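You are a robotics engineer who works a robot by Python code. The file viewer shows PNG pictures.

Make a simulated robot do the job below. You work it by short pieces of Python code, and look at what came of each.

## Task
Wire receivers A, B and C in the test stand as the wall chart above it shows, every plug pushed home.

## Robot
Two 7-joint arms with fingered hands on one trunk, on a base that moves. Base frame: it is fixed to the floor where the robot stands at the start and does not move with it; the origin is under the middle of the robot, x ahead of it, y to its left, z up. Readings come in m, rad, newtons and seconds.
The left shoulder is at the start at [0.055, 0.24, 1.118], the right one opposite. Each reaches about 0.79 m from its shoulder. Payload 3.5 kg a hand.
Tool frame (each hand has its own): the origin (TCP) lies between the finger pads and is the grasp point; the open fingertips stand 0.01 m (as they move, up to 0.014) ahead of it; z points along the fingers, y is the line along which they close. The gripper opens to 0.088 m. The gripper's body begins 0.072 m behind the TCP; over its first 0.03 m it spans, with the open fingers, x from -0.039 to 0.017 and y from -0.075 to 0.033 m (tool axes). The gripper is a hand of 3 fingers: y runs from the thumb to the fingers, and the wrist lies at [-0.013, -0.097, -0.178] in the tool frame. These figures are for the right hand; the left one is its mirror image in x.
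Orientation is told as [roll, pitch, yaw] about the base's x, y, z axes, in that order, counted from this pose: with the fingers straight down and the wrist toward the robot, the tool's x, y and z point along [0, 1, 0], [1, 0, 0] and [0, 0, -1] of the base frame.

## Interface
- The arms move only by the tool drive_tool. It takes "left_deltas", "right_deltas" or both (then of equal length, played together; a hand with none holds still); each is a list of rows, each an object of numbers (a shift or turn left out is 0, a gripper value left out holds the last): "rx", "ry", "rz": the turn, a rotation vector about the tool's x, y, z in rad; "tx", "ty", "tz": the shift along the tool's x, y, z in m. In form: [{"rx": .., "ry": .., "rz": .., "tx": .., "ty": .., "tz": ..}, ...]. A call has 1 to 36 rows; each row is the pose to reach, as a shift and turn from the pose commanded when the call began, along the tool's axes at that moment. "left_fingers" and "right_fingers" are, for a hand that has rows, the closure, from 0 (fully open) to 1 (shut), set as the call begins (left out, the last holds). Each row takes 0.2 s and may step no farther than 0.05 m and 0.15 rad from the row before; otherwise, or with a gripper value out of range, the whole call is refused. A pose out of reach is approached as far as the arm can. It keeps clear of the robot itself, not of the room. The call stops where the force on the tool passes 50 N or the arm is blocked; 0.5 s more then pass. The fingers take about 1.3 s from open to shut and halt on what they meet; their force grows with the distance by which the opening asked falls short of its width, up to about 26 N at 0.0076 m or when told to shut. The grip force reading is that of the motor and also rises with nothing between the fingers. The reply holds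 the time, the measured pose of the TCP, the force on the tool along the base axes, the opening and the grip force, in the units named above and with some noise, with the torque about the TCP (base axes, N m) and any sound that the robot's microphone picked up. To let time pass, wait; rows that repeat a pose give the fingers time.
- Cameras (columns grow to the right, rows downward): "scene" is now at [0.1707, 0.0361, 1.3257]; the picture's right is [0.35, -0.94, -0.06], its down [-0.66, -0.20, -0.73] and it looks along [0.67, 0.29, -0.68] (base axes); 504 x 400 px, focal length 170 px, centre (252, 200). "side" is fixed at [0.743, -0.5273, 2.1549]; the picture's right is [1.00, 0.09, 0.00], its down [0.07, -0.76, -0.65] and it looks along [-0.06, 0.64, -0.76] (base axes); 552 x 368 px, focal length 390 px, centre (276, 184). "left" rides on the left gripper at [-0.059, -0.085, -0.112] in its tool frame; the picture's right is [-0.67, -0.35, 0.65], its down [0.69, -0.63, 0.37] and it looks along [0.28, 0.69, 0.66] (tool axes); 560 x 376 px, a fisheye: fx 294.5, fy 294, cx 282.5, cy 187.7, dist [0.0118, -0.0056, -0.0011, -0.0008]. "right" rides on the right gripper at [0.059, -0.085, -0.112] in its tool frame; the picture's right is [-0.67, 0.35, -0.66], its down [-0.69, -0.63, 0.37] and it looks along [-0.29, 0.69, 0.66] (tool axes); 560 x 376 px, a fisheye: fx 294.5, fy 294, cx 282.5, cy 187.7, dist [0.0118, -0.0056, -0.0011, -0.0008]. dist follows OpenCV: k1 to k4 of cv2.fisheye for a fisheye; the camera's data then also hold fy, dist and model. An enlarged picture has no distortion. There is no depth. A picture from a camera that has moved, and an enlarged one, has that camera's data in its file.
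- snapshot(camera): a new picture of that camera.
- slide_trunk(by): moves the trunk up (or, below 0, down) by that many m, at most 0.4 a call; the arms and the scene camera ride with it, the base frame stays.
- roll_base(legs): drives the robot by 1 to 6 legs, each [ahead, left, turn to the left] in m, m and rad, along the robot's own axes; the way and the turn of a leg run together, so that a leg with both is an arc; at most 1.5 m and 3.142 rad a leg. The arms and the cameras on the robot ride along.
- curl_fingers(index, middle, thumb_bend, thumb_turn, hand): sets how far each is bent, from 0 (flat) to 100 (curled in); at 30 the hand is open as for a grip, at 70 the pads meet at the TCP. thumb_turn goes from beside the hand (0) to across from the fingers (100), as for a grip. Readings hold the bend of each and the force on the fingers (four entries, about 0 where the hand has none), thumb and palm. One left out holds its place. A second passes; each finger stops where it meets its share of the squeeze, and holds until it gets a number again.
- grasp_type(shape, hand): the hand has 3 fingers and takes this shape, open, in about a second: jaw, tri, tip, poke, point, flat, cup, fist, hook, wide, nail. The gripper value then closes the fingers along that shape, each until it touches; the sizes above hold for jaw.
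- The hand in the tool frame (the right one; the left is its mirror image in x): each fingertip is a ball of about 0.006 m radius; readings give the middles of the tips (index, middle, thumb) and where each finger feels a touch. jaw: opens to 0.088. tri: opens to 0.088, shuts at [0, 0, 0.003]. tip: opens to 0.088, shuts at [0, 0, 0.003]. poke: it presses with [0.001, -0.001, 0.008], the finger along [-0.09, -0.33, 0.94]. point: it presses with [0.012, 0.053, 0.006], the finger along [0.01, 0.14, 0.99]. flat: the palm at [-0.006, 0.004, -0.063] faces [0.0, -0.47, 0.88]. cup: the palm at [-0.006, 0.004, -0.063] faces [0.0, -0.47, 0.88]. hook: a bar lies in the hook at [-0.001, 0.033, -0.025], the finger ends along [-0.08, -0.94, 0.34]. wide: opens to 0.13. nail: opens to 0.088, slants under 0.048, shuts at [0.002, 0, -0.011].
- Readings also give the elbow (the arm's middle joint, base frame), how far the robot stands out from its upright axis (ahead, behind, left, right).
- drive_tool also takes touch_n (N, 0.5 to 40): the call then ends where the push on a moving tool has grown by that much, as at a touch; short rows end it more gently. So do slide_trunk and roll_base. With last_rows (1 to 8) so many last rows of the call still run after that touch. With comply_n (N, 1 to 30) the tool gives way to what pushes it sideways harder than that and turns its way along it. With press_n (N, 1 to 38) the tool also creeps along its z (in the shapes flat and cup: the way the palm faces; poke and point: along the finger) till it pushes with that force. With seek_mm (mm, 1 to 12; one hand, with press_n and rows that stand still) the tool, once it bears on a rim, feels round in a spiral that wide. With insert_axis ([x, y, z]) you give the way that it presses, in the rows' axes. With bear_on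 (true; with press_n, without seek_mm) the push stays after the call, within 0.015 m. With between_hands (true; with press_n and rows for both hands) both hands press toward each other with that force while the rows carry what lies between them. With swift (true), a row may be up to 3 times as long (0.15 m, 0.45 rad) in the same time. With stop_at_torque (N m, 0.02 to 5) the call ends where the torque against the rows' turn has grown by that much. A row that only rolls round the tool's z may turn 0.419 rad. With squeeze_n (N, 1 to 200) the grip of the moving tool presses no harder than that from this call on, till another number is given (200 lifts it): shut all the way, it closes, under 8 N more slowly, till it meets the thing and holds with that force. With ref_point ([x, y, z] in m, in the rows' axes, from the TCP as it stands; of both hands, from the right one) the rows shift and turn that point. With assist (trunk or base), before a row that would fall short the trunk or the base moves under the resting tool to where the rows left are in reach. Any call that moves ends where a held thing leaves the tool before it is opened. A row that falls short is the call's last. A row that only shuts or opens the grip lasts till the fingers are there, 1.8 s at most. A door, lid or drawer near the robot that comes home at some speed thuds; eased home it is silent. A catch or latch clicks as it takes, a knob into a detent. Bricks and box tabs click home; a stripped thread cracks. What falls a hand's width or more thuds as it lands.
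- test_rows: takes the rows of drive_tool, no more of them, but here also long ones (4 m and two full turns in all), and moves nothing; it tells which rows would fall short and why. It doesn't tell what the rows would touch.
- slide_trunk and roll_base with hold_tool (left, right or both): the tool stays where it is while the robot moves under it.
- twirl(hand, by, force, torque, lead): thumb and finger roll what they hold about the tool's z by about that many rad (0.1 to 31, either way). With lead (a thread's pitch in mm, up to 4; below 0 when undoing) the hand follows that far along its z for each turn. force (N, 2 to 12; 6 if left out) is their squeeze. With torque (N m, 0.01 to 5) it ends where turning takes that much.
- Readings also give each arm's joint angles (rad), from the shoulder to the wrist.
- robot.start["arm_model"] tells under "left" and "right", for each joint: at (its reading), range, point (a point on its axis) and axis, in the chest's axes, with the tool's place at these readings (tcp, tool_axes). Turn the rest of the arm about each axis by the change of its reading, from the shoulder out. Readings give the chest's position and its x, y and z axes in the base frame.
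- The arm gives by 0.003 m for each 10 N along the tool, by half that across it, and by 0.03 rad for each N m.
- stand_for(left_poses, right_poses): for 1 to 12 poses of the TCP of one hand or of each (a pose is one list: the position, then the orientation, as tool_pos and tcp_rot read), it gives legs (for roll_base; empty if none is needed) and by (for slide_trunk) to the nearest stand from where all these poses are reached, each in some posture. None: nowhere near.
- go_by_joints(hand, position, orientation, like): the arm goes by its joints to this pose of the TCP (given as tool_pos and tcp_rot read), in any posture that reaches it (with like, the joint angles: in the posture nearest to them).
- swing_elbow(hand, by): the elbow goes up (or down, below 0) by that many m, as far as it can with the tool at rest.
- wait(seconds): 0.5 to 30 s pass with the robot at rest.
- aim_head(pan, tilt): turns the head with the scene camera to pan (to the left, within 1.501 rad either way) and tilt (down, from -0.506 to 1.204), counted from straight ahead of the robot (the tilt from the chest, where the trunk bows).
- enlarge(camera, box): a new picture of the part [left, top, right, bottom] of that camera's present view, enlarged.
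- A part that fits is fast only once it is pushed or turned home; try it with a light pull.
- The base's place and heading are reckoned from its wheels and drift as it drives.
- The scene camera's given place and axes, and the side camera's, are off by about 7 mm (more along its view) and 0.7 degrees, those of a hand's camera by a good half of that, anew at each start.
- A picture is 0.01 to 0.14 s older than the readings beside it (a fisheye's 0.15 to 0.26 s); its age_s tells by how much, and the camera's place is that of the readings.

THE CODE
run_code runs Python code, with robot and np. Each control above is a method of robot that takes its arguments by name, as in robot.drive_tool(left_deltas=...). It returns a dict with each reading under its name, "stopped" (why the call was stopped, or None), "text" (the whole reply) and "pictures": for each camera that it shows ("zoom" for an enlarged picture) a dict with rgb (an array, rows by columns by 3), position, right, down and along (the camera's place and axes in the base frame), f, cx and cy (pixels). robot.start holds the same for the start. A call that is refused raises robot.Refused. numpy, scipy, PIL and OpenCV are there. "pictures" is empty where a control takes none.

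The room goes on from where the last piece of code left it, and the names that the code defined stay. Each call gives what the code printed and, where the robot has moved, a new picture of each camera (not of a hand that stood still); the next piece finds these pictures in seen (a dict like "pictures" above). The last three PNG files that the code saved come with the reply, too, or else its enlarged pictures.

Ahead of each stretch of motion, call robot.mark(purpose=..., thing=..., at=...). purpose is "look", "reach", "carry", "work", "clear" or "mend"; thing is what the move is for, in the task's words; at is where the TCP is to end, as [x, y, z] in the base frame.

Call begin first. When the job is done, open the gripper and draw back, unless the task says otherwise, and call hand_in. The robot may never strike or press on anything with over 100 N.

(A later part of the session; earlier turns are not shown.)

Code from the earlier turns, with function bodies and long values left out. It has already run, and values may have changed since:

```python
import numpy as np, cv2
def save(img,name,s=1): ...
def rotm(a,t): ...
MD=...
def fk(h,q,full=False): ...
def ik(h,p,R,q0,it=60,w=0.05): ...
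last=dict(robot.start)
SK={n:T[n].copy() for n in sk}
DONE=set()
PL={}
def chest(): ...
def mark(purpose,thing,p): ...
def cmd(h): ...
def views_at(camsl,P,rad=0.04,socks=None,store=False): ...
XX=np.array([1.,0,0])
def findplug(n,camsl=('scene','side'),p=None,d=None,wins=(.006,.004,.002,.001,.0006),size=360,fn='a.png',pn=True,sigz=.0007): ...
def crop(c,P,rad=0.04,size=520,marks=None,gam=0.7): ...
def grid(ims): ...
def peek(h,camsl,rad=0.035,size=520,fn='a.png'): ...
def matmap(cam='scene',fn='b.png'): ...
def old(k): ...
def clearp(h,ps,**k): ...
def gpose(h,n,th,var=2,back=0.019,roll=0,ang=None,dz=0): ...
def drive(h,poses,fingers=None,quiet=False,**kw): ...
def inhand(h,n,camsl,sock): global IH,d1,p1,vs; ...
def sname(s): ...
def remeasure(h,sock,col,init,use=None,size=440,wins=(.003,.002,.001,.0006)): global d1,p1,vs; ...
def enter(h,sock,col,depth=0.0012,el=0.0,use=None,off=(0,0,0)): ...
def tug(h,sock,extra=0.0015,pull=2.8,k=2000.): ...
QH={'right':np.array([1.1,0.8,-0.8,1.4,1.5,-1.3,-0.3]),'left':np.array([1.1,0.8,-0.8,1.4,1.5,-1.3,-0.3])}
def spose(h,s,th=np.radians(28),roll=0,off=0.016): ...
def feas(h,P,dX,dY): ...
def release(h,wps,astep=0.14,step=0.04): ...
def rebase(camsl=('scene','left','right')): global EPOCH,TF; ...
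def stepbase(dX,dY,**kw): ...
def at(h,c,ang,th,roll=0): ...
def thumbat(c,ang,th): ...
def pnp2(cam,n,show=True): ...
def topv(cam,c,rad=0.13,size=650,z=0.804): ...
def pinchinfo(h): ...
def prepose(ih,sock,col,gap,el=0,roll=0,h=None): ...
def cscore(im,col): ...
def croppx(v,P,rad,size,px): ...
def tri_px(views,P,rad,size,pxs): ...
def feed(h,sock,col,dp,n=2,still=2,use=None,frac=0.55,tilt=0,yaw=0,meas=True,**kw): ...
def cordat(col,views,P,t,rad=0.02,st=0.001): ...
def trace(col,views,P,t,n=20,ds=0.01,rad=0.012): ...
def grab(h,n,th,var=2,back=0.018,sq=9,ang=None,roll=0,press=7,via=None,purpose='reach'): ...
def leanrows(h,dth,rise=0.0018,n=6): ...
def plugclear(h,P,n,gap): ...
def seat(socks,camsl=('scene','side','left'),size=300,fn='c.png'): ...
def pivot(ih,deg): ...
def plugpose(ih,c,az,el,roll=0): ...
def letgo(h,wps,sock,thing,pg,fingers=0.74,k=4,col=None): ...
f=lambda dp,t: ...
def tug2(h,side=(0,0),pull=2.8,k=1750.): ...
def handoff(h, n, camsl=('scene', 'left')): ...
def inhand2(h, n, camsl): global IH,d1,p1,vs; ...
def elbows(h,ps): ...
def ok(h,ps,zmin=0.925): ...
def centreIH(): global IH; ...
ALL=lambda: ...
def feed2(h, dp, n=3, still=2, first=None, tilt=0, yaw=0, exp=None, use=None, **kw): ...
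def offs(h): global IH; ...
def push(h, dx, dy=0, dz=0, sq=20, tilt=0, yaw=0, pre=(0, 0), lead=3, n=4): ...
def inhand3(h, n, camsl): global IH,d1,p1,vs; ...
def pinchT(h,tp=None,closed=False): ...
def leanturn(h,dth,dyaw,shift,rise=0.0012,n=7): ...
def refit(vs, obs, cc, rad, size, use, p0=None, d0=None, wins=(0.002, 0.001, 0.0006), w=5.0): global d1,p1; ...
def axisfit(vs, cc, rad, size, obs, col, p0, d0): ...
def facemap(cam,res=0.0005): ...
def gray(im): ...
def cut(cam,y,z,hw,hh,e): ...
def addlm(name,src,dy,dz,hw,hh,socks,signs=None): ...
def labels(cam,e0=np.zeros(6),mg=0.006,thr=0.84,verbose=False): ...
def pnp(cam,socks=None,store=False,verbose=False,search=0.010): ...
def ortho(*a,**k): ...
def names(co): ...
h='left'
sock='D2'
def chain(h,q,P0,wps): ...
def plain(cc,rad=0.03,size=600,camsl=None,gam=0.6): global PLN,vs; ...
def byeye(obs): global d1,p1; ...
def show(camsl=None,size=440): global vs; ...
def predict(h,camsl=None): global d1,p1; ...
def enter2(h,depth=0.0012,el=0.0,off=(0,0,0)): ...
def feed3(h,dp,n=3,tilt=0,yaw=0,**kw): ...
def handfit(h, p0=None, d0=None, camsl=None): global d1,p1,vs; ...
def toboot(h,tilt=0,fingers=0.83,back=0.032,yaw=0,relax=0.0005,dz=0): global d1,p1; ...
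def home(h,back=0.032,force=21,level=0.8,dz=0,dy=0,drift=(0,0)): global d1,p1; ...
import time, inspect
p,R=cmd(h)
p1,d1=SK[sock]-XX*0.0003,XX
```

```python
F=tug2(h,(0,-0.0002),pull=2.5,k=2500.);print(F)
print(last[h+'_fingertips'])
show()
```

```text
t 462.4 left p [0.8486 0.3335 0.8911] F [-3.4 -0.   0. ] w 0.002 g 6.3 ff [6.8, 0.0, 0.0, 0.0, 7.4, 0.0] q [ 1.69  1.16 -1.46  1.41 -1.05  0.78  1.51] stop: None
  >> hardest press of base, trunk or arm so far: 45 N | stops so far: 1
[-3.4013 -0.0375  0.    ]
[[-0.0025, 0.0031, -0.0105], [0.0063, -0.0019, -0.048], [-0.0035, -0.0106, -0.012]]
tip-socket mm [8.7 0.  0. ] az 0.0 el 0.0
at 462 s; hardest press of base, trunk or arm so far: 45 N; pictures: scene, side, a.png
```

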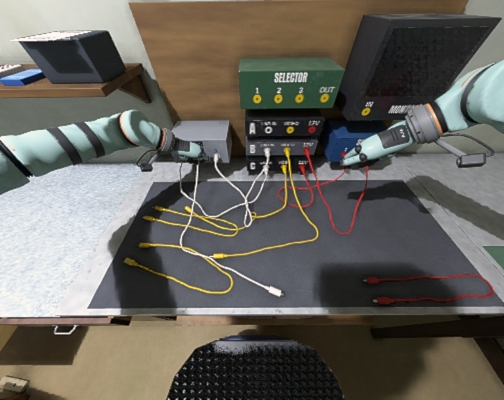

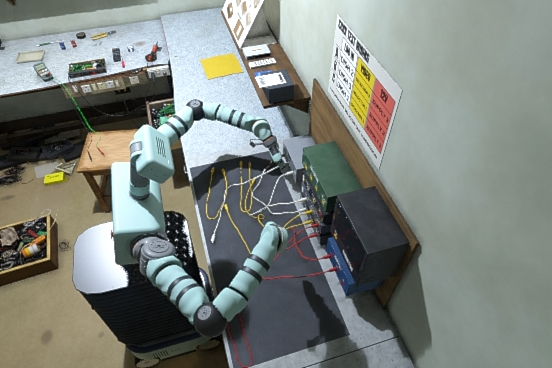

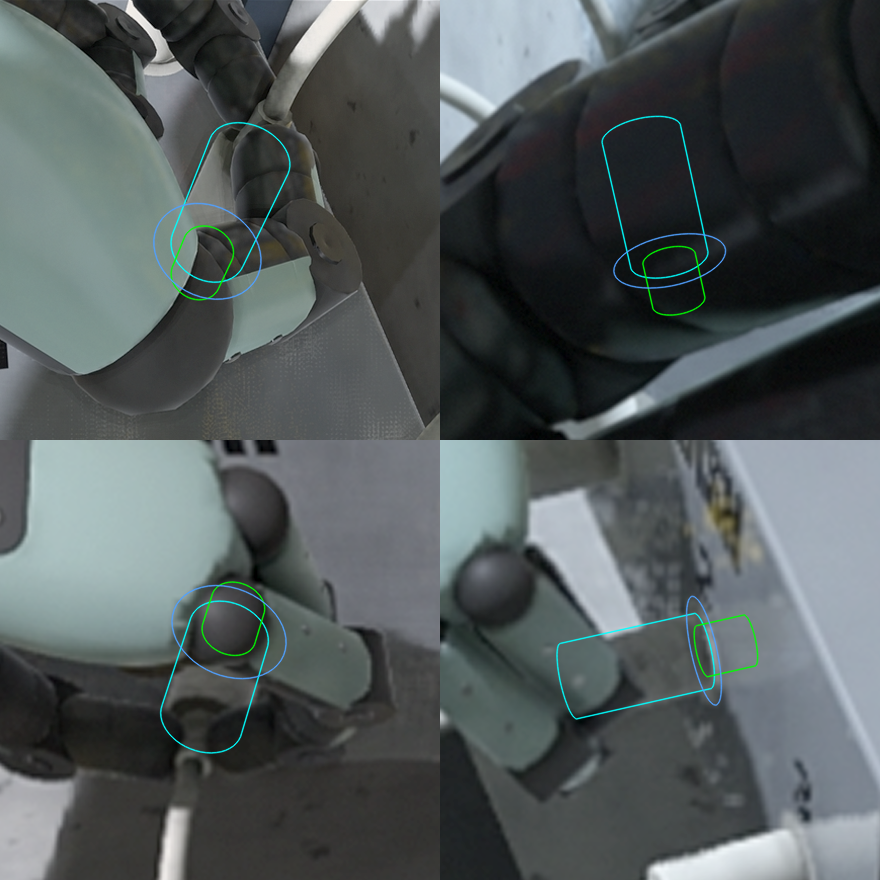

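```python
F=tug2(h,(0,0),pull=2.3,k=2000.);print(F)
print(last[h+'_fingertips'])
show()
im=matmap()
```

```text
t 463.5 left p [0.8477 0.3331 0.8921] F [0.3 1.3 0.2] w 0.0005 g 3.8 ff [4.1, 0.1, 0.0, 0.0, 6.5, 0.0] q [ 1.69  1.17 -1.46  1.42 -1.06  0.77  1.52] stop: None
  >> hardest press of base, trunk or arm so far: 45 N | stops so far: 1
[0.3388 1.2709 0.2   ]
[[-0.0025, 0.0031, -0.0105], [0.0065, -0.0029, -0.0482], [-0.0021, -0.0105, -0.0105]]
tip-socket mm [8.7 0.  0. ] az 0.0 el 0.0
at 464 s; hardest press of base, trunk or arm so far: 45 N; pictures: scene, side, a.png, b.png
```

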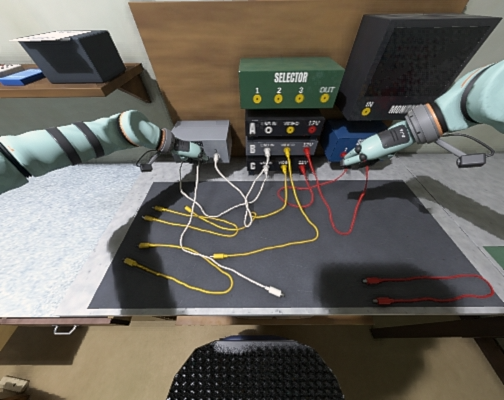

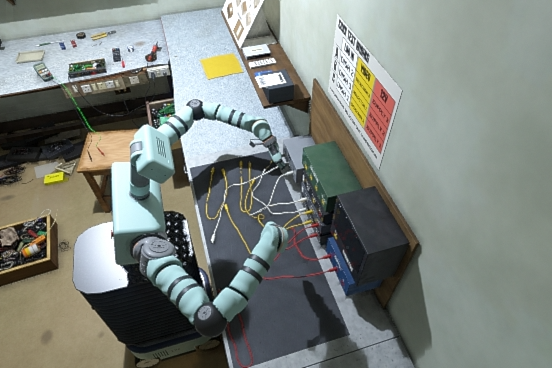

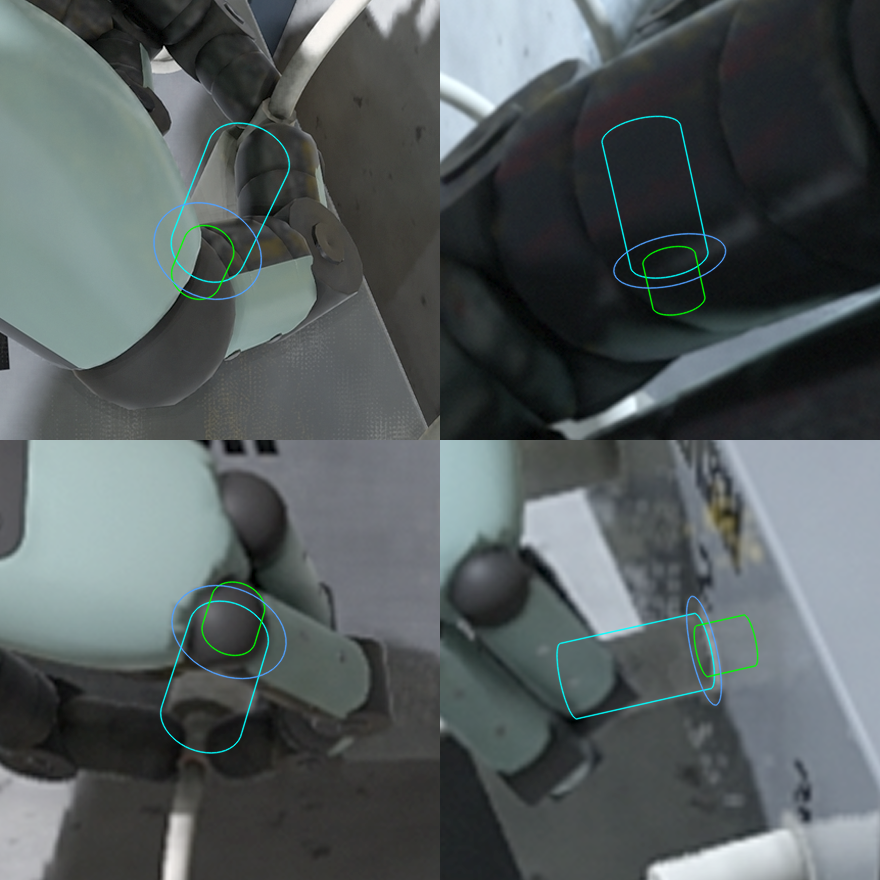

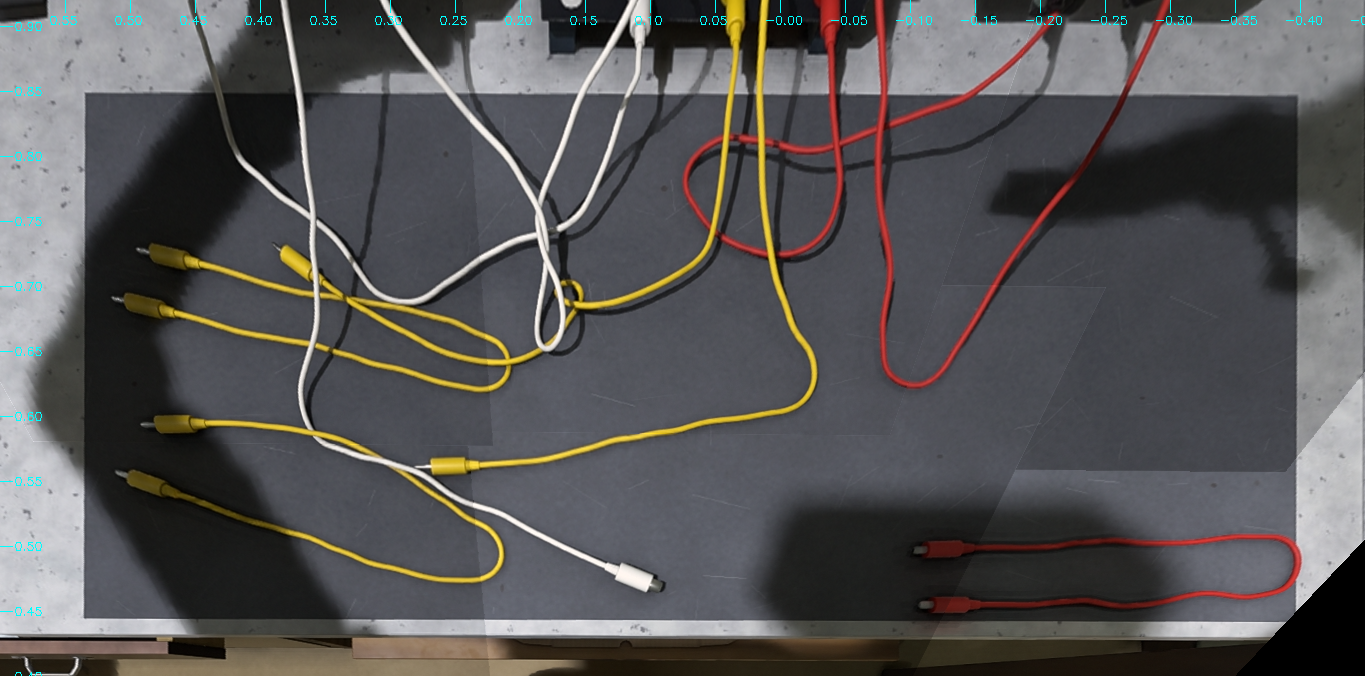

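```python
F=tug2(h,(0.0003,0),pull=2.8,k=1400.);print(F)
print(last[h+'_fingertips'])
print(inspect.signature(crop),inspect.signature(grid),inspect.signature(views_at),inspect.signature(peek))
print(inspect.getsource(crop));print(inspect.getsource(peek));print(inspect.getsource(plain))
```

```text
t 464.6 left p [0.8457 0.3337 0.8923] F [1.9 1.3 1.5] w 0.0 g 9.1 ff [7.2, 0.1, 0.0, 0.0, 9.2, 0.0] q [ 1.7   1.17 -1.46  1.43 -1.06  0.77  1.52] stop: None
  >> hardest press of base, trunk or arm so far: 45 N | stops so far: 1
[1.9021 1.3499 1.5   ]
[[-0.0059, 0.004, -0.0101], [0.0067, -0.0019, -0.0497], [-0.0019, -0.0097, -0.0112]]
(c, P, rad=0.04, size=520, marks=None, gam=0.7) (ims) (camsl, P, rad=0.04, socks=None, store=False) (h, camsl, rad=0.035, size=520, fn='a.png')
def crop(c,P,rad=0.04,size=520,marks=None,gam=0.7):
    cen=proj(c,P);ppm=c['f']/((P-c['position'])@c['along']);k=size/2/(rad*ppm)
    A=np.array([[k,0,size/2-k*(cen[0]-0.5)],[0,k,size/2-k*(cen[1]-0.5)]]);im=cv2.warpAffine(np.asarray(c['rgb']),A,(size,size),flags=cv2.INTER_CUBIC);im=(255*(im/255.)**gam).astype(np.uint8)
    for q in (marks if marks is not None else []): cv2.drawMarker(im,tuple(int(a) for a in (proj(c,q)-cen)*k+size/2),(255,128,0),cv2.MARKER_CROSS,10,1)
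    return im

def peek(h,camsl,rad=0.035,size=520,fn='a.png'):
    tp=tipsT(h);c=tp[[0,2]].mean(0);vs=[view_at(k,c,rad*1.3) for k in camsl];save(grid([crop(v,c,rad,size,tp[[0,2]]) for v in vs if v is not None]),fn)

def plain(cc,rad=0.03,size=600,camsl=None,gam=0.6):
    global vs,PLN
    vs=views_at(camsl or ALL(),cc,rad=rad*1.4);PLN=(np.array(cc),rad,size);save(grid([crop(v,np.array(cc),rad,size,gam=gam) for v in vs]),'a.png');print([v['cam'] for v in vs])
at 465 s; hardest press of base, trunk or arm so far: 45 N; pictures: scene, side
```

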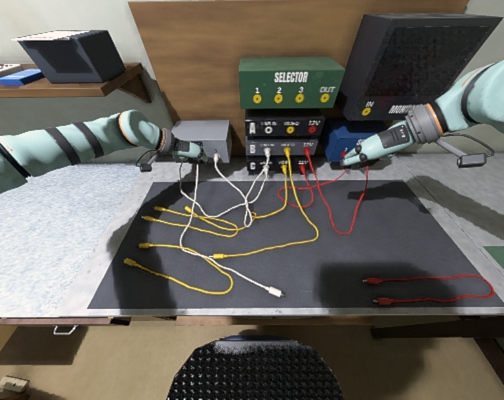

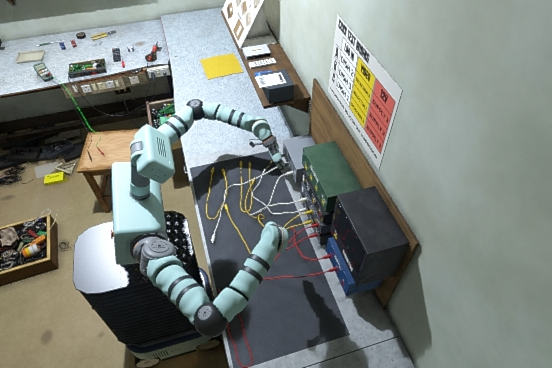

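```python
DONE.add('D2')
cc=np.array([0.575,0.32,0.806])
vs=views_at(('scene','side'),cc,rad=0.11)
save(grid([crop(v,cc,0.09,700,gam=0.8) for v in vs]),'a.png')
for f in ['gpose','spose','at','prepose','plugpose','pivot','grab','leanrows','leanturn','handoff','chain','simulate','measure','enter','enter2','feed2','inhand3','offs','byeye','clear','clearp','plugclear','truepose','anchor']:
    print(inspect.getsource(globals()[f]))
```

```text
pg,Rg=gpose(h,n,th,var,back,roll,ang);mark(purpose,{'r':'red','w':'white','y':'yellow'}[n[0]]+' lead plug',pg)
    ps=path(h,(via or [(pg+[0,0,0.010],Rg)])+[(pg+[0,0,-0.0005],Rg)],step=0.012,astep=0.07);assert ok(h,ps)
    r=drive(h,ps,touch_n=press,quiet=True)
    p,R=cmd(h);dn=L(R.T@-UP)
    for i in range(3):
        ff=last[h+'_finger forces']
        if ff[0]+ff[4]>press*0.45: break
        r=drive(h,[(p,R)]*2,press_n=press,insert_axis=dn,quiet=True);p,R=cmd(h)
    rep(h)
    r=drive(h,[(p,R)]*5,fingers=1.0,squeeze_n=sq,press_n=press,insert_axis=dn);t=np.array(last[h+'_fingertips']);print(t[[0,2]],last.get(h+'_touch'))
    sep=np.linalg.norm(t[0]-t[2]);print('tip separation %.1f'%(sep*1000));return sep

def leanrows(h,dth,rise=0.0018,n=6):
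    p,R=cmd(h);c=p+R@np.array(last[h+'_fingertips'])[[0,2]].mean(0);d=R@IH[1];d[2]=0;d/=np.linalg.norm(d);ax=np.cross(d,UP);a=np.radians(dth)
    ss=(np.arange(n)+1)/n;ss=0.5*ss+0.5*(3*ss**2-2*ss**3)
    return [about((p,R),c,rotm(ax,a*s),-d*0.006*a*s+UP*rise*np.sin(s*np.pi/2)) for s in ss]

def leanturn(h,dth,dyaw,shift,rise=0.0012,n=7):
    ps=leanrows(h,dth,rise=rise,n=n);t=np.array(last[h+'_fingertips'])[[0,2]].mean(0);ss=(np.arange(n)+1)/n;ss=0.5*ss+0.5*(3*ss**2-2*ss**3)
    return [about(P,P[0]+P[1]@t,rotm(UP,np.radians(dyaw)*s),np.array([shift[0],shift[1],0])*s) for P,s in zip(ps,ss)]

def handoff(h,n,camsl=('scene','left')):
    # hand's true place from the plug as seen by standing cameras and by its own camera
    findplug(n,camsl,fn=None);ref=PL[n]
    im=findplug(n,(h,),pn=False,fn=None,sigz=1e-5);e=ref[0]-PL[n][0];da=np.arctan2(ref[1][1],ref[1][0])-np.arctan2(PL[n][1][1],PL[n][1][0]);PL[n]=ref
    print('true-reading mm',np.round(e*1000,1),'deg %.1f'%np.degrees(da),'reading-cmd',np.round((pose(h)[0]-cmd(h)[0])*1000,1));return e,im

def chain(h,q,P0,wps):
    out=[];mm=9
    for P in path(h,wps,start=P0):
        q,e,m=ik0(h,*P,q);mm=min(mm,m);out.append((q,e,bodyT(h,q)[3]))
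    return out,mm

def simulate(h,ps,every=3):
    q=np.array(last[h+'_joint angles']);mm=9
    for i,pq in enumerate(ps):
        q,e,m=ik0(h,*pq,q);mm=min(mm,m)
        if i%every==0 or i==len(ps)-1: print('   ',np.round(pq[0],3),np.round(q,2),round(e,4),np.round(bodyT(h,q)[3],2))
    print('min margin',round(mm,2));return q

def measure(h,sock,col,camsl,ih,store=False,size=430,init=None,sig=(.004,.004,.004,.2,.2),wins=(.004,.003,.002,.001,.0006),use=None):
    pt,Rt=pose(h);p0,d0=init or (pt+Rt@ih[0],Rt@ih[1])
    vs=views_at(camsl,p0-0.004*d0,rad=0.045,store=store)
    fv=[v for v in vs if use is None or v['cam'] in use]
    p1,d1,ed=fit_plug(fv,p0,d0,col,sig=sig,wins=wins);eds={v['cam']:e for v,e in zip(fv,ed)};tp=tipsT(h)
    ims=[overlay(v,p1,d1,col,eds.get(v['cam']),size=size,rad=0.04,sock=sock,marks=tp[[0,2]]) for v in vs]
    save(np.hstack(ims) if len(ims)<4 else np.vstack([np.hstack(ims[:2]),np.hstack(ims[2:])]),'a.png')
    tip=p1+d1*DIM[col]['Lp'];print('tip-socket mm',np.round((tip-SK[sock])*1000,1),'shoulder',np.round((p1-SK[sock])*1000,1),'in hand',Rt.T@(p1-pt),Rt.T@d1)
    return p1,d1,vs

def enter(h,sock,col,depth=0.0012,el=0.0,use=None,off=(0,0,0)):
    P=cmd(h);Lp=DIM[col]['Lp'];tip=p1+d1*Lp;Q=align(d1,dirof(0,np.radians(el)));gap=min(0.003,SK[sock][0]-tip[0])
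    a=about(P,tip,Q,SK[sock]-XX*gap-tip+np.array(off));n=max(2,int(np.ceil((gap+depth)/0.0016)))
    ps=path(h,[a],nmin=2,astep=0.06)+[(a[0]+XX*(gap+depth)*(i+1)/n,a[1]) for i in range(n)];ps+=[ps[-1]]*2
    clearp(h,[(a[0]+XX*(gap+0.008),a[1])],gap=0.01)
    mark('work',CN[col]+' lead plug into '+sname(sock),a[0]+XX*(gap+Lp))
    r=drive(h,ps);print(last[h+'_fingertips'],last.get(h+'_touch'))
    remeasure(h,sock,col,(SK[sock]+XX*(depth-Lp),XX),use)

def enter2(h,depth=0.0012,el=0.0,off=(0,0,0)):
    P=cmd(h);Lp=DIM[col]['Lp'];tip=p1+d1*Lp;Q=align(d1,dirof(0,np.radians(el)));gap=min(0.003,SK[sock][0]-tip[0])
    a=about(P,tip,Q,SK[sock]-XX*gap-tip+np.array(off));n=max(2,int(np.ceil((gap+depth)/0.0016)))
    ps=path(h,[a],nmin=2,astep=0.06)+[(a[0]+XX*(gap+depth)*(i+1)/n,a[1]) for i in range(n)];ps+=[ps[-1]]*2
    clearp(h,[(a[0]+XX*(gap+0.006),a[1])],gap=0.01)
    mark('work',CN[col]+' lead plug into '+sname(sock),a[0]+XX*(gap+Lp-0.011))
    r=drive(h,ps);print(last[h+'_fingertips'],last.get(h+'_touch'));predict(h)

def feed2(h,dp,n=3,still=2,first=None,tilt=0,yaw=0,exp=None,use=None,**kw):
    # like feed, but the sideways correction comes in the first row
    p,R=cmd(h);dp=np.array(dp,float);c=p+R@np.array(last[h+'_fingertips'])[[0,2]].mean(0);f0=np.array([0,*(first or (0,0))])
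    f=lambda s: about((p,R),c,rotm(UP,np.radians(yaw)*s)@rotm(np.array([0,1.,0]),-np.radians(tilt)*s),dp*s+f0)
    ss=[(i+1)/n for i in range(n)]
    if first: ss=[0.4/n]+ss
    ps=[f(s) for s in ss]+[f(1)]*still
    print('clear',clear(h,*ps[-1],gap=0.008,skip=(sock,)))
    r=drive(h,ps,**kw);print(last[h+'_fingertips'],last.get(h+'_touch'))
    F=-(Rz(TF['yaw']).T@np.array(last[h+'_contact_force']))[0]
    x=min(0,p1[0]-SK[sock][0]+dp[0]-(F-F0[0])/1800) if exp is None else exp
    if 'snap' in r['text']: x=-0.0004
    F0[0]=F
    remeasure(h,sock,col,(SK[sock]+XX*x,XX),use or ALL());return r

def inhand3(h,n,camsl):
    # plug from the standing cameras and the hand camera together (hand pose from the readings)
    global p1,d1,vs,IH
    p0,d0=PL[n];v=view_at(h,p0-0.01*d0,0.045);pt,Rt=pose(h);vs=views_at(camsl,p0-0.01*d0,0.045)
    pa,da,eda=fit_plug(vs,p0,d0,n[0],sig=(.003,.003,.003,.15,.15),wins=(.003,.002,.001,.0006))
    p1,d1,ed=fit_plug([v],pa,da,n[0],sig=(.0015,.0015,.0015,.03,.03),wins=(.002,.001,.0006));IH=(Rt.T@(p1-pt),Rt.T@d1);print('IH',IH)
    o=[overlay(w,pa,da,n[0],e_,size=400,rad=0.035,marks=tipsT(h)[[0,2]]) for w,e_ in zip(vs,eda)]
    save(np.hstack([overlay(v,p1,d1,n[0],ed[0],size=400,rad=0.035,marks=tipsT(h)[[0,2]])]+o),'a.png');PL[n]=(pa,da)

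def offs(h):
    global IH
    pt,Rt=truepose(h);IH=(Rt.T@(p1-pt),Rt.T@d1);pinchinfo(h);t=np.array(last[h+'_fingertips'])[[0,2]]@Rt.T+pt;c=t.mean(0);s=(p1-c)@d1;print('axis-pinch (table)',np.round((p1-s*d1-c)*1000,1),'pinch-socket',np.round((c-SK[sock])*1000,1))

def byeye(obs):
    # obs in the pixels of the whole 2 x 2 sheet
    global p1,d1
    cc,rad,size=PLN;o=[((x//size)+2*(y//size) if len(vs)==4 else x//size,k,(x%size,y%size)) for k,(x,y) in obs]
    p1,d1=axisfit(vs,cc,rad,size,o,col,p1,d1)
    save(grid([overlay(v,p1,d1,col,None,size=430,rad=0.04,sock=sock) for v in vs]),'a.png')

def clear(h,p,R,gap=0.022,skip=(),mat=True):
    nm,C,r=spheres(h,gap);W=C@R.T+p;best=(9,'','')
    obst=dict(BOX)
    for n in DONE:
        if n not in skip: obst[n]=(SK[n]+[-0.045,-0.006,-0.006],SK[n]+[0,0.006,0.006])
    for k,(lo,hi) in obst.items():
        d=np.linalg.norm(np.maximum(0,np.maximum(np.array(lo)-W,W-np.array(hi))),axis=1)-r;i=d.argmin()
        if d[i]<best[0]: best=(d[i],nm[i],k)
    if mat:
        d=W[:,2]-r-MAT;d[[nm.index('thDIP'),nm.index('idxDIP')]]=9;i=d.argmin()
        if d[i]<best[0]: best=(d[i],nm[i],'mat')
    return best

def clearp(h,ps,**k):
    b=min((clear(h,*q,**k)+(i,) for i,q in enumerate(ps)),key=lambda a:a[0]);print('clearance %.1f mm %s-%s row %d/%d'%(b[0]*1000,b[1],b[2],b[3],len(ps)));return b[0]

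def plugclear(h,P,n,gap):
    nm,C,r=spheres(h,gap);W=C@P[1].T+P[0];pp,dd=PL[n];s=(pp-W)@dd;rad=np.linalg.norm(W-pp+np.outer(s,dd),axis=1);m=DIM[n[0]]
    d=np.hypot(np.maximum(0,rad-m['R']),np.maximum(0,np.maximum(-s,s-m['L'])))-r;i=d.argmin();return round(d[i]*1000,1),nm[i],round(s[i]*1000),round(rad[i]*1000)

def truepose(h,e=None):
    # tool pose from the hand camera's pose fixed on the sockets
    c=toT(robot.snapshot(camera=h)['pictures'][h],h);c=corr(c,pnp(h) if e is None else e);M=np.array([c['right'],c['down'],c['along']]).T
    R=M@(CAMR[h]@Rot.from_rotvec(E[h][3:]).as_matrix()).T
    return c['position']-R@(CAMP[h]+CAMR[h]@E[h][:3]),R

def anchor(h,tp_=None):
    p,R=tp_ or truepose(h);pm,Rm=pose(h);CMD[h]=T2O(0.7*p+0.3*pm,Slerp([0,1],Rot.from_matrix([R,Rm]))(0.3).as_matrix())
at 465 s; hardest press of base, trunk or arm so far: 45 N; pictures: a.png
```

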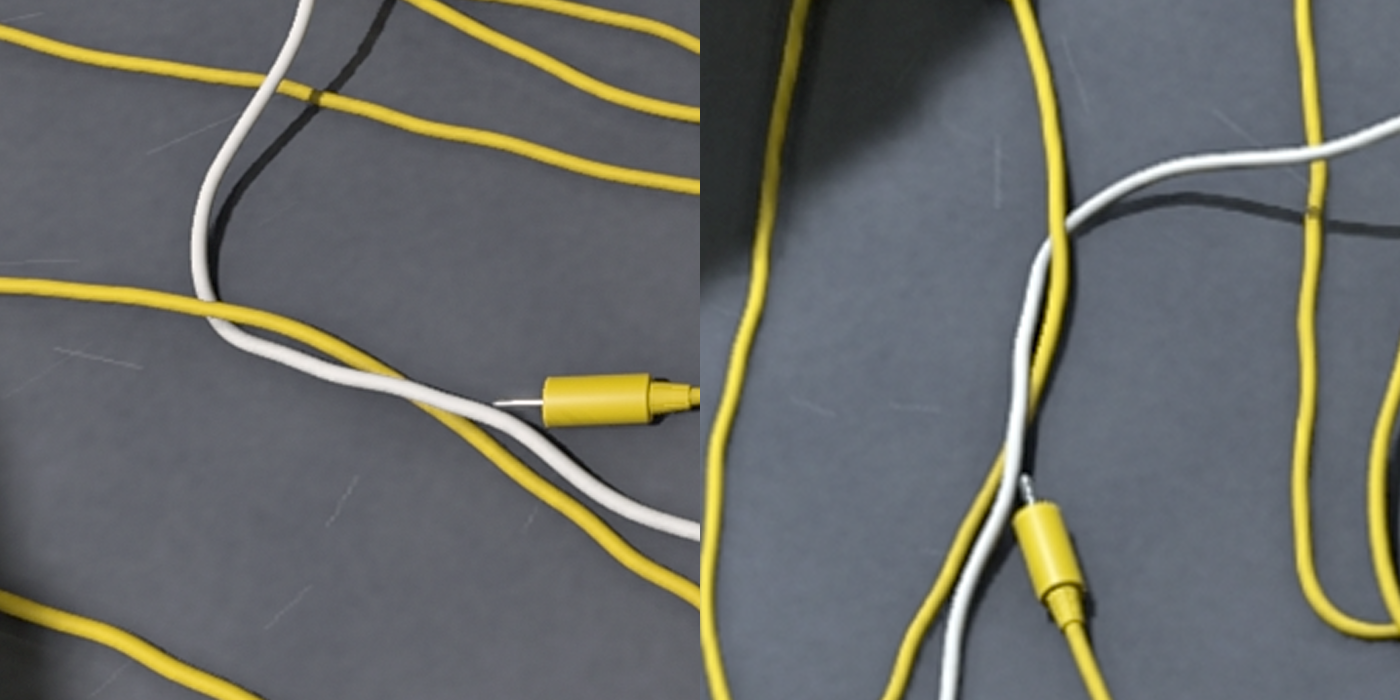

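```python
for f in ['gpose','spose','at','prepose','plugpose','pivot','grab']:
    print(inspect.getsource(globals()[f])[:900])
print(PL.keys());print(QH);print(last['left_joint angles'],last['right_joint angles'],last['robot x, y, heading'],chest()[0])
```

```text
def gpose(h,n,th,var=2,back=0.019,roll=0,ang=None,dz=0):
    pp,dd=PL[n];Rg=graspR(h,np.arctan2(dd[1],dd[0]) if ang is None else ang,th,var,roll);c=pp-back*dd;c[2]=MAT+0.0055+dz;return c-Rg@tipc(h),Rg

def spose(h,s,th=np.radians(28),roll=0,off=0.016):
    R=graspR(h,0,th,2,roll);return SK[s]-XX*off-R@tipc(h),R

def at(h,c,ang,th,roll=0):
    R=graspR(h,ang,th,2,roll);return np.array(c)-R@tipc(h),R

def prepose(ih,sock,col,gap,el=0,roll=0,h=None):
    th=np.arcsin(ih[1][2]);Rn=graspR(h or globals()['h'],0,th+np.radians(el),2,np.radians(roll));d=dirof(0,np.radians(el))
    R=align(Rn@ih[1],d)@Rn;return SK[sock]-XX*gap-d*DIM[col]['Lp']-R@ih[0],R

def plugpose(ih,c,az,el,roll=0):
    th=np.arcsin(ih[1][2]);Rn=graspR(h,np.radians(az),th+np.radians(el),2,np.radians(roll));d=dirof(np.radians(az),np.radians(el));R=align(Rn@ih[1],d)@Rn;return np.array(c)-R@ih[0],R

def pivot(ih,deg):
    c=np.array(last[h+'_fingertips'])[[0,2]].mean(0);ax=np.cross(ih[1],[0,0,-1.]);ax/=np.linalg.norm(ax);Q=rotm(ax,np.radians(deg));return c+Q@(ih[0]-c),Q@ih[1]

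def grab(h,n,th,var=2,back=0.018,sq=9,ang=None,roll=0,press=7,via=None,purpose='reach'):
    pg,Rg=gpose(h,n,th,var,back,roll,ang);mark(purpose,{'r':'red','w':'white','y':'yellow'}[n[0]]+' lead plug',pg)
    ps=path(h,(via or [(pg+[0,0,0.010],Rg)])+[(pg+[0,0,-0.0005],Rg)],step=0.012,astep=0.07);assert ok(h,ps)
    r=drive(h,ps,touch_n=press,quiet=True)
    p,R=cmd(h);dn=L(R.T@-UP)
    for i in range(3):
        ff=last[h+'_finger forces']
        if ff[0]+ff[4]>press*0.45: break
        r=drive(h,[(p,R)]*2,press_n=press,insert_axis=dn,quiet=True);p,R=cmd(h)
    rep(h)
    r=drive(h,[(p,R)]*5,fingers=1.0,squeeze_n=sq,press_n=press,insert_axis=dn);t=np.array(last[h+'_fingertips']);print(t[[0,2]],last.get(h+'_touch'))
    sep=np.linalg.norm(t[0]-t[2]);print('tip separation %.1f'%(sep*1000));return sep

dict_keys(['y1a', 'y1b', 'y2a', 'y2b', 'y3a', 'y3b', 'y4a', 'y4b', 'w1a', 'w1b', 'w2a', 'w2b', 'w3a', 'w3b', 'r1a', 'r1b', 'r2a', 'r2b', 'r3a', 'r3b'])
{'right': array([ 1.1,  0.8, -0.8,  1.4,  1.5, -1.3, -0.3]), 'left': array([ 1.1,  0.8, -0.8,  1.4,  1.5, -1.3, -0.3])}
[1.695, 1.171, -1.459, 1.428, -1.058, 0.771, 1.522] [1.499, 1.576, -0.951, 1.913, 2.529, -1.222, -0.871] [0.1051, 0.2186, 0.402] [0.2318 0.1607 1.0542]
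at 465 s; hardest press of base, trunk or arm so far: 45 N; pictures: none, as the robot has not moved
```

```python
def dd_(a): return np.array([np.cos(np.radians(a)),np.sin(np.radians(a)),0])
ims=[]
for n,p,a in [('y1b',(0.594,0.481),90),('y1a',(0.554,0.501),66),('w1a',(0.472,0.100),-115),('y2a',(0.562,0.269),91)]:
    ims.append(findplug(n,('scene','side'),p=p,d=dd_(a),fn=None,size=260));print(n,PL[n][0],np.degrees(np.arctan2(PL[n][1][1],PL[n][1][0])))
save(np.vstack([np.hstack(ims[:2]),np.hstack(ims[2:])]),'a.png')
for hh in ('left','right'):
    for th in (3,35):
        P=gpose(hh,'y1b',np.radians(th));print(hh,th,'wrist',P[0]+P[1]@np.array([-0.013 if hh=='right' else 0.013,-0.097,-0.178]),[feas(hh,P,0,dy) for dy in(-0.105,0,0.1)])
    for s in('AV','AL','S1','S2','S3'):
        P=spose(hh,s);print(hh,s,[feas(hh,P,0,dy) for dy in(-0.105,0,0.1)])
```

```text
fit p [0.5919 0.4753 0.8082] az 91.2 el -0.2 n [56, 58] sd mm [0.14 0.24 0.29] deg [0.4 0.5] 
y1b [0.5919 0.4753 0.8082] 91.22240578246011
fit p [0.551  0.4949 0.8083] az 69.8 el -0.2 n [56, 57] sd mm [0.11 0.25 0.29] deg [0.3 0.5] 
y1a [0.551  0.4949 0.8083] 69.80386681959737
fit p [0.471  0.1009 0.8086] az -111.8 el -0.2 n [58, 48] sd mm [0.1 0.1 0.2] deg [0.4 0.5] 
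w1a [0.471  0.1009 0.8086] -111.84406935323831
fit p [0.56   0.2669 0.8084] az 92.2 el -0.1 n [56, 56] sd mm [0.12 0.12 0.26] deg [0.4 0.5] 
y2a [0.56   0.2669 0.8084] 92.1734474721547
left 3 wrist [0.4957 0.46   0.9743] ['2.30/0.21', '2.50/0.02', '  --  -- ']
left 35 wrist [0.4976 0.3704 0.9519] ['2.44/0.07', '2.49/0.02', '2.38/0.13']
left AV ['1.16/0.99', '0.85/0.69', '  --  -- ']
left AL ['1.25/1.04', '1.07/0.88', '0.65/0.56']
left S1 ['1.14/0.89', '1.00/0.94', '0.62/0.59']
left S2 ['1.09/0.98', '0.84/0.81', '  --  -- ']
left S3 ['0.99/0.93', '0.55/0.52', '  --  -- ']
right 3 wrist [0.6887 0.4641 0.9743] ['  --  -- ', '  --  -- ', '  --  -- ']
right 35 wrist [0.6906 0.3745 0.9519] ['  --  -- ', '  --  -- ', '1.00/0.42']
right AV ['1.15/0.98', '1.26/0.96', '1.22/0.80']
right AL ['1.00/0.81', '1.21/1.01', '1.26/0.90']
right S1 ['0.66/0.62', '1.01/0.94', '1.12/0.88']
right S2 ['0.89/0.85', '1.09/0.95', '1.12/0.78']
right S3 ['1.02/0.93', '1.12/0.86', '1.07/0.70']
at 465 s; hardest press of base, trunk or arm so far: 45 N; pictures: a.png
```

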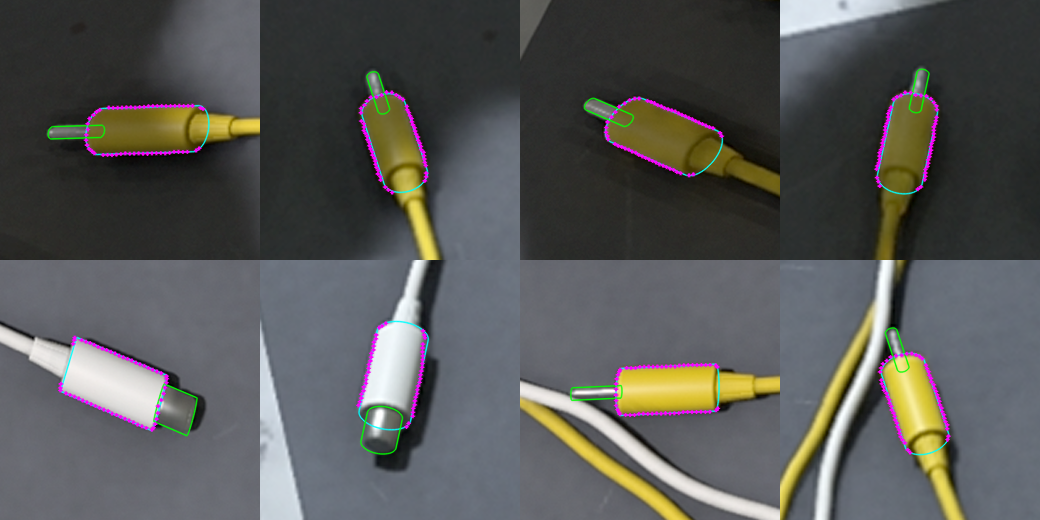

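```python
print({k:v for k,v in last.items() if 'trunk' in k or 'stands' in k or 'head' in k})
print([ (j['range']) for j in robot.start['arm_model']['left']['joints']] if 'joints' in robot.start['arm_model']['left'] else robot.start['arm_model']['left'].keys())
for n,p,a in [('y4a',(0.727,0.383),52),('y3a',(0.688,0.503),78),('y3b',(0.726,0.483),80),('r2a',(0.455,-0.115),91),('r2b',(0.497,-0.112),91)]:
    findplug(n,('scene','side'),p=p,d=dd_(a),fn=None,size=260)
```

```text
{'trunk travel left (down, up)': [-0.136, 0.318], 'robot x, y, heading': [0.1051, 0.2186, 0.402], 'stands out': [0.675, 0.259, 0.5, 0.57], 'head pan, tilt': [0.0, 0.62], 'hardest press of base, trunk or arm so far': '45 N'}
dict_keys(['at', 'range', 'point', 'axis', 'slides', 'tcp', 'tool_axes'])
fit p [0.7226 0.3794 0.8078] az 53.2 el -0.1 n [53, 50] sd mm [0.16 0.15 0.19] deg [0.4 0.5] 
fit p [0.685  0.4976 0.8085] az 76.1 el -0.4 n [56, 58] sd mm [0.12 0.17 0.19] deg [0.4 0.5] 
fit p [0.7225 0.4791 0.8082] az 76.7 el -0.1 n [56, 58] sd mm [0.13 0.17 0.19] deg [0.4 0.5] 
fit p [ 0.4556 -0.1149  0.8073] az 90.6 el -0.1 n [52, 28] sd mm [0.1  0.12 0.22] deg [0.4 0.5] 
fit p [ 0.4977 -0.1096  0.8077] az 92.1 el -0.1 n [51, 1] sd mm [0.19 0.42 0.61] deg [0.5 0.6]
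at 465 s; hardest press of base, trunk or arm so far: 45 N; pictures: 13628_zoom.png, 13630_zoom.png, 13632_zoom.png
```

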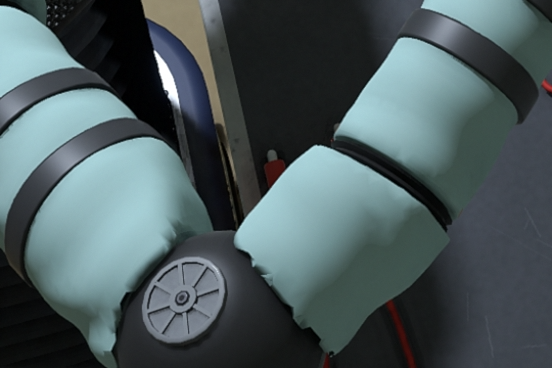

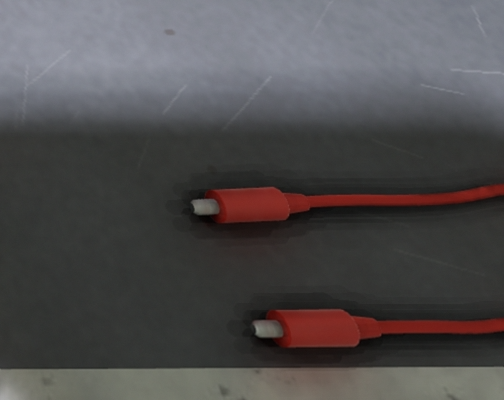

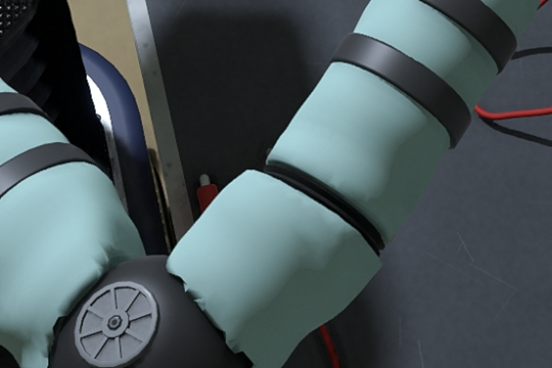

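```python
print(MD['left']['rg'])
rng=np.random.default_rng(0)
def feas2(h,P,dX,dY,dZ=0,ns=8):
    pc,Rc=chest();pc=pc+[dX,dY,dZ];best={-1:None,1:None}
    seeds=[QH[h],[1.3,0.5,-0.8,1.0,1.9,-1.3,-1.2],[0.9,0.6,-0.6,1.4,0.7,-1.5,0.9],[0.9,0.7,-0.9,1.9,2.4,-1.9,-1.6],[1.69,1.17,-1.46,1.43,-1.06,0.77,1.52],[0.8,1.0,-1.0,2.0,-1.5,1.3,1.9],[0.5,1.2,-0.9,2.2,-2.0,1.5,-1.0],[0.8,1.0,-0.9,2.1,1.0,-1.0,1.8]]
    for q0 in seeds[:ns]:
        q,e,m=ik(h,Rc.T@(P[0]-pc),Rc.T@P[1],q0,it=25)
        ez=(fk(h,q,True)[2]@Rc.T+pc)[3][2]
        if e<0.001 and ez>0.93:
            b=int(np.sign(q[5]))
            if best[b] is None or m>best[b][1]: best[b]=(q,m,ez)
    return best
def fs(b): return '/'.join(' -- ' if b[k] is None else '%4.2f'%b[k][1] for k in(-1,1))
r_=np.radians
T=[('left','y1b',3),('left','y1b',35),('left','w1a',34),('right','w1a',34),('left','y4a',3),('left','y4a',35),('left','y2a',3),('left','y2a',35),('right','y2a',3),('right','y2a',35),('left','y3a',3),('left','y3a',35),('right','r2b',3),('right','r2b',35),('left','r2b',3),('left','r2b',35)]
st=[(0,0,0),(0,-0.105,0),(0,-0.16,0),(0,-0.105,0.06),(0,-0.16,0.06)]
t0=time.time()
for hh,n,th in T:
    P=gpose(hh,n,r_(th));print('%-5s %s %2d'%(hh,n,th),'  '.join(fs(feas2(hh,P,*s)) for s in st))
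for hh,s_ in [('left','AV'),('left','AL'),('left','S1'),('left','S2'),('left','S3'),('left','SO'),('right','AP'),('right','P3'),('right','S1'),('right','S3'),('right','SO'),('right','MI')]:
    P=spose(hh,s_);print('%-5s %-6s'%(hh,s_),'  '.join(fs(feas2(hh,P,*s)) for s in st))
print(time.time()-t0)
```

```text
[[-1.1519  2.9671]
 [-0.4014  2.5656]
 [-2.5656  2.5656]
 [ 0.0349  2.5133]
 [-2.8623  2.8623]
 [-2.8623  2.8623]
 [-3.002   3.002 ]]
left  y1b  3 0.01/ --   0.21/0.16  0.36/0.30  0.29/ --   0.45/ -- 
left  y1b 35  -- / --   0.07/ --   0.17/ --   0.18/ --   0.26/ -- 
left  w1a 34  -- /0.66  0.24/0.44  0.18/0.37  0.38/0.53  0.33/0.47
right w1a 34 0.15/0.44  0.18/0.23  0.05/0.08  0.09/0.14  0.00/ -- 
left  y4a  3 0.49/0.32  0.61/0.16  0.71/0.33  0.68/0.21  0.78/0.37
left  y4a 35 0.29/ --   0.33/ --   0.40/0.01  0.43/ --   0.49/ -- 
left  y2a  3 0.00/0.01   -- / --    -- / --    -- / --    -- / -- 
left  y2a 35 0.20/0.29  0.02/0.03   -- / --   0.07/0.15  0.05/ -- 
right y2a  3 0.25/0.65  0.13/0.19   -- / --    -- /0.03   -- / -- 
right y2a 35 0.42/0.91  0.47/0.56  0.25/0.34  0.43/0.49  0.18/0.24
left  y3a  3 0.38/0.35  0.61/0.19  0.76/0.05  0.67/0.37  0.83/ -- 
left  y3a 35 0.24/ --   0.37/ --   0.48/ --   0.46/ --   0.56/ -- 
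right r2b  3 0.23/0.32  0.26/0.33  0.28/0.39  0.41/0.41  0.45/0.47
right r2b 35 0.01/0.47  0.18/0.36  0.28/0.36  0.33/0.46  0.42/0.46
left  r2b  3  -- / --   0.04/0.26   -- /0.39   -- /0.16   -- /0.28
left  r2b 35  -- / --    -- / --   0.12/0.11   -- / --   0.03/0.01
left  AV     0.72/0.81  0.99/1.04  1.05/1.07  1.03/1.00  1.08/1.04
left  AL     0.92/0.97  1.04/1.08  0.95/1.13  1.07/1.05  1.02/1.10
left  S1     0.94/0.97  0.89/1.10  0.80/1.12  0.96/1.12  0.86/1.16
left  S2     0.81/0.81  0.98/1.05  0.89/1.10  1.02/1.08  0.96/1.12
left  S3     0.52/0.52  0.93/0.96  0.98/1.05  0.98/1.05  1.02/1.08
left  SO      -- / --   0.75/0.76  0.93/0.94  0.81/0.86  0.96/1.02
right AP     0.85/1.18  1.03/1.09  1.01/1.06  1.06/1.06  1.03/1.02
right P3     0.65/0.67  0.76/1.08  0.83/1.18  0.82/1.05  0.90/1.17
right S1     0.94/0.98  0.62/0.63   -- / --   0.72/0.80  0.42/0.42
right S3     0.86/1.10  0.93/0.99  0.85/0.86  0.99/1.07  0.89/0.95
right SO     0.75/1.08  0.93/1.08  0.95/1.01  0.99/1.11  0.99/1.08
right MI     0.62/0.95  0.76/1.13  0.84/1.17  0.81/1.21  0.90/1.16
19.415553331375122
at 465 s; hardest press of base, trunk or arm so far: 45 N; pictures: none, as the robot has not moved
```

```python
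S=(0,-0.12,0.06)
for n,th in(('y1b',3),('y1b',35)):
    P=gpose('left',n,r_(th));b=feas2('left',P,*S);print(th,{k:(None if v is None else (np.round(v[0],2),round(v[1],2),round(v[2],3))) for k,v in b.items()})
P=gpose('left','y1b',r_(3));b=feas2('left',(P[0]+[0,0,0.06],P[1]),*S);print('hover',{k:(None if v is None else (np.round(v[0],2),round(v[1],2),round(v[2],3))) for k,v in b.items()})
b=feas2('left',spose('left','AV'),*S);print('AV',{k:(None if v is None else (np.round(v[0],2),round(v[1],2),round(v[2],3))) for k,v in b.items()})
b=feas2('left',gpose('left','w1a',r_(34)),*S);print('w1a',{k:(None if v is None else (np.round(v[0],2),round(v[1],2),round(v[2],3))) for k,v in b.items()})
print(chest());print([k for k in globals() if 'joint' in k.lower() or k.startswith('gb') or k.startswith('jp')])
```

```text
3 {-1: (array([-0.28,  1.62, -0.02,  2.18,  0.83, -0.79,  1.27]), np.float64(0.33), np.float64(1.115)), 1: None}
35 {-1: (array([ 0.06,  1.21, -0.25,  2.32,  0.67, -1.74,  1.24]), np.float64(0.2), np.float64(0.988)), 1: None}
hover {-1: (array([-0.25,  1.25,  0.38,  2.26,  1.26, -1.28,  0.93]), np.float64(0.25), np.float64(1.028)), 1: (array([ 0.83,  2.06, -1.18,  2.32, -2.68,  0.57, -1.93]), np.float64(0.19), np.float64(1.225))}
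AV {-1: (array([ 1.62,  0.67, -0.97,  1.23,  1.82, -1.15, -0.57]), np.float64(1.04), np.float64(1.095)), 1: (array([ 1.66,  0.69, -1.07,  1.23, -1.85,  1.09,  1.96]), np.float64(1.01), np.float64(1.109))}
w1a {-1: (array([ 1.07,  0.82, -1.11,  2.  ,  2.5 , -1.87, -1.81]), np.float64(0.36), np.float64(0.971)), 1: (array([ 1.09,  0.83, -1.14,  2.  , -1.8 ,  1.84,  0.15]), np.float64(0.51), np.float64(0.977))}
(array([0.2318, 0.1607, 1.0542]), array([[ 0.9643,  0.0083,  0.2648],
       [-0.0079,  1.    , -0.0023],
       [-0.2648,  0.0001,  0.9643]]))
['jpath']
at 465 s; hardest press of base, trunk or arm so far: 45 N; pictures: none, as the robot has not moved
```

```python
def chestat(dX,dY,dZ):
    pc,Rc=chest();s=dZ/0.067
    return pc+[dX-0.032*s,dY,dZ],rotm(np.array([0,1.,0]),-np.radians(5.4)*s)@Rc
def feas2(h,P,dX,dY,dZ=0,ns=8):
    pc,Rc=chestat(dX,dY,dZ);best={-1:None,1:None}
    seeds=[QH[h],[1.3,0.5,-0.8,1.0,1.9,-1.3,-1.2],[0.9,0.6,-0.6,1.4,0.7,-1.5,0.9],[0.9,0.7,-0.9,1.9,2.4,-1.9,-1.6],[1.69,1.17,-1.46,1.43,-1.06,0.77,1.52],[0.8,1.0,-1.0,2.0,-1.5,1.3,1.9],[0.5,1.2,-0.9,2.2,-2.0,1.5,-1.0],[0.8,1.0,-0.9,2.1,1.0,-1.0,1.8]]
    for q0 in seeds[:ns]:
        q,e,m=ik(h,Rc.T@(P[0]-pc),Rc.T@P[1],q0,it=25)
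        ez=(fk(h,q,True)[2]@Rc.T+pc)[3][2]
        if e<0.001 and ez>0.93:
            b=int(np.sign(q[5]))
            if best[b] is None or m>best[b][1]: best[b]=(q,m,ez)
    return best
st=[(0,-0.08,0.04),(0,-0.11,0.04),(0,-0.08,0.067),(0,-0.11,0.067),(0,-0.13,0)]
T=[('left','y1b',3),('left','y1b',35),('left','w1a',34),('left','y4a',35),('left','y2a',3),('left','y2a',35),('right','y2a',3),('right','y2a',12),('right','y2a',35),('left','y3a',35),('right','r2b',3),('right','r2b',35),('right','r2a',3),('right','r2a',35)]
for hh,n,th in T:
    P=gpose(hh,n,r_(th));print('%-5s %s %2d'%(hh,n,th),'  '.join(fs(feas2(hh,P,*s)) for s in st))
for hh,s_ in [('left','AV'),('left','S2'),('left','S3'),('left','SO'),('right','AP'),('right','P3'),('right','S1'),('right','MI')]:
    P=spose(hh,s_);print('%-5s %-6s'%(hh,s_),'  '.join(fs(feas2(hh,P,*s)) for s in st))
```

```text
left  y1b  3 0.26/0.02  0.33/0.07  0.35/ --   0.41/0.04  0.27/0.21
left  y1b 35 0.17/ --   0.20/ --   0.27/ --   0.30/ --   0.11/ -- 
left  w1a 34 0.32/0.61  0.29/0.57  0.35/0.72  0.33/0.67  0.21/0.40
left  y4a 35 0.45/ --   0.47/ --   0.55/ --   0.57/ --   0.36/ -- 
left  y2a  3 0.01/ --    -- / --   0.11/ --   0.09/ --    -- / -- 
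left  y2a 35 0.17/0.21  0.14/0.15  0.22/0.21  0.24/0.13   -- / -- 
right y2a  3 0.14/0.19   -- / --    -- / --    -- / --    -- / -- 
right y2a 12 0.28/0.34  0.10/0.15  0.18/0.23   -- / --   0.12/0.20
right y2a 35 0.49/0.56  0.37/0.45  0.42/0.49  0.29/0.36  0.38/0.47
left  y3a 35 0.45/ --   0.50/ --   0.55/ --   0.59/ --   0.41/ -- 
right r2b  3 0.35/0.45  0.36/0.46  0.40/0.54  0.41/0.56  0.27/0.36
right r2b 35 0.22/0.51  0.27/0.50  0.27/0.61  0.31/0.60  0.23/0.36
right r2a  3 0.28/0.28  0.30/0.30  0.38/0.38  0.40/0.40  0.19/0.19
right r2a 35 0.29/0.35  0.34/0.34  0.34/0.45  0.39/0.44  0.20/0.20
left  AV     0.89/0.97  0.97/1.02  0.83/0.86  0.91/0.94  1.03/1.05
left  S2     0.95/0.96  0.97/1.01  0.89/0.90  0.94/0.95  0.95/1.08
left  S3     0.82/0.83  0.90/0.91  0.74/0.75  0.84/0.84  0.94/1.02
left  SO     0.50/0.51  0.68/0.69  0.31/0.32  0.58/0.59  0.84/0.85
right AP     1.03/1.12  1.02/1.10  1.02/1.04  0.96/1.01  1.01/1.08
right P3     0.81/0.83  0.83/0.93  0.64/0.65  0.76/0.77  0.79/1.14
right S1     0.65/0.66  0.46/0.46  0.55/0.55  0.18/0.18  0.43/0.44
right MI     0.78/1.03  0.82/1.07  0.82/0.96  0.86/1.00  0.79/1.15
at 465 s; hardest press of base, trunk or arm so far: 45 N; pictures: none, as the robot has not moved
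```

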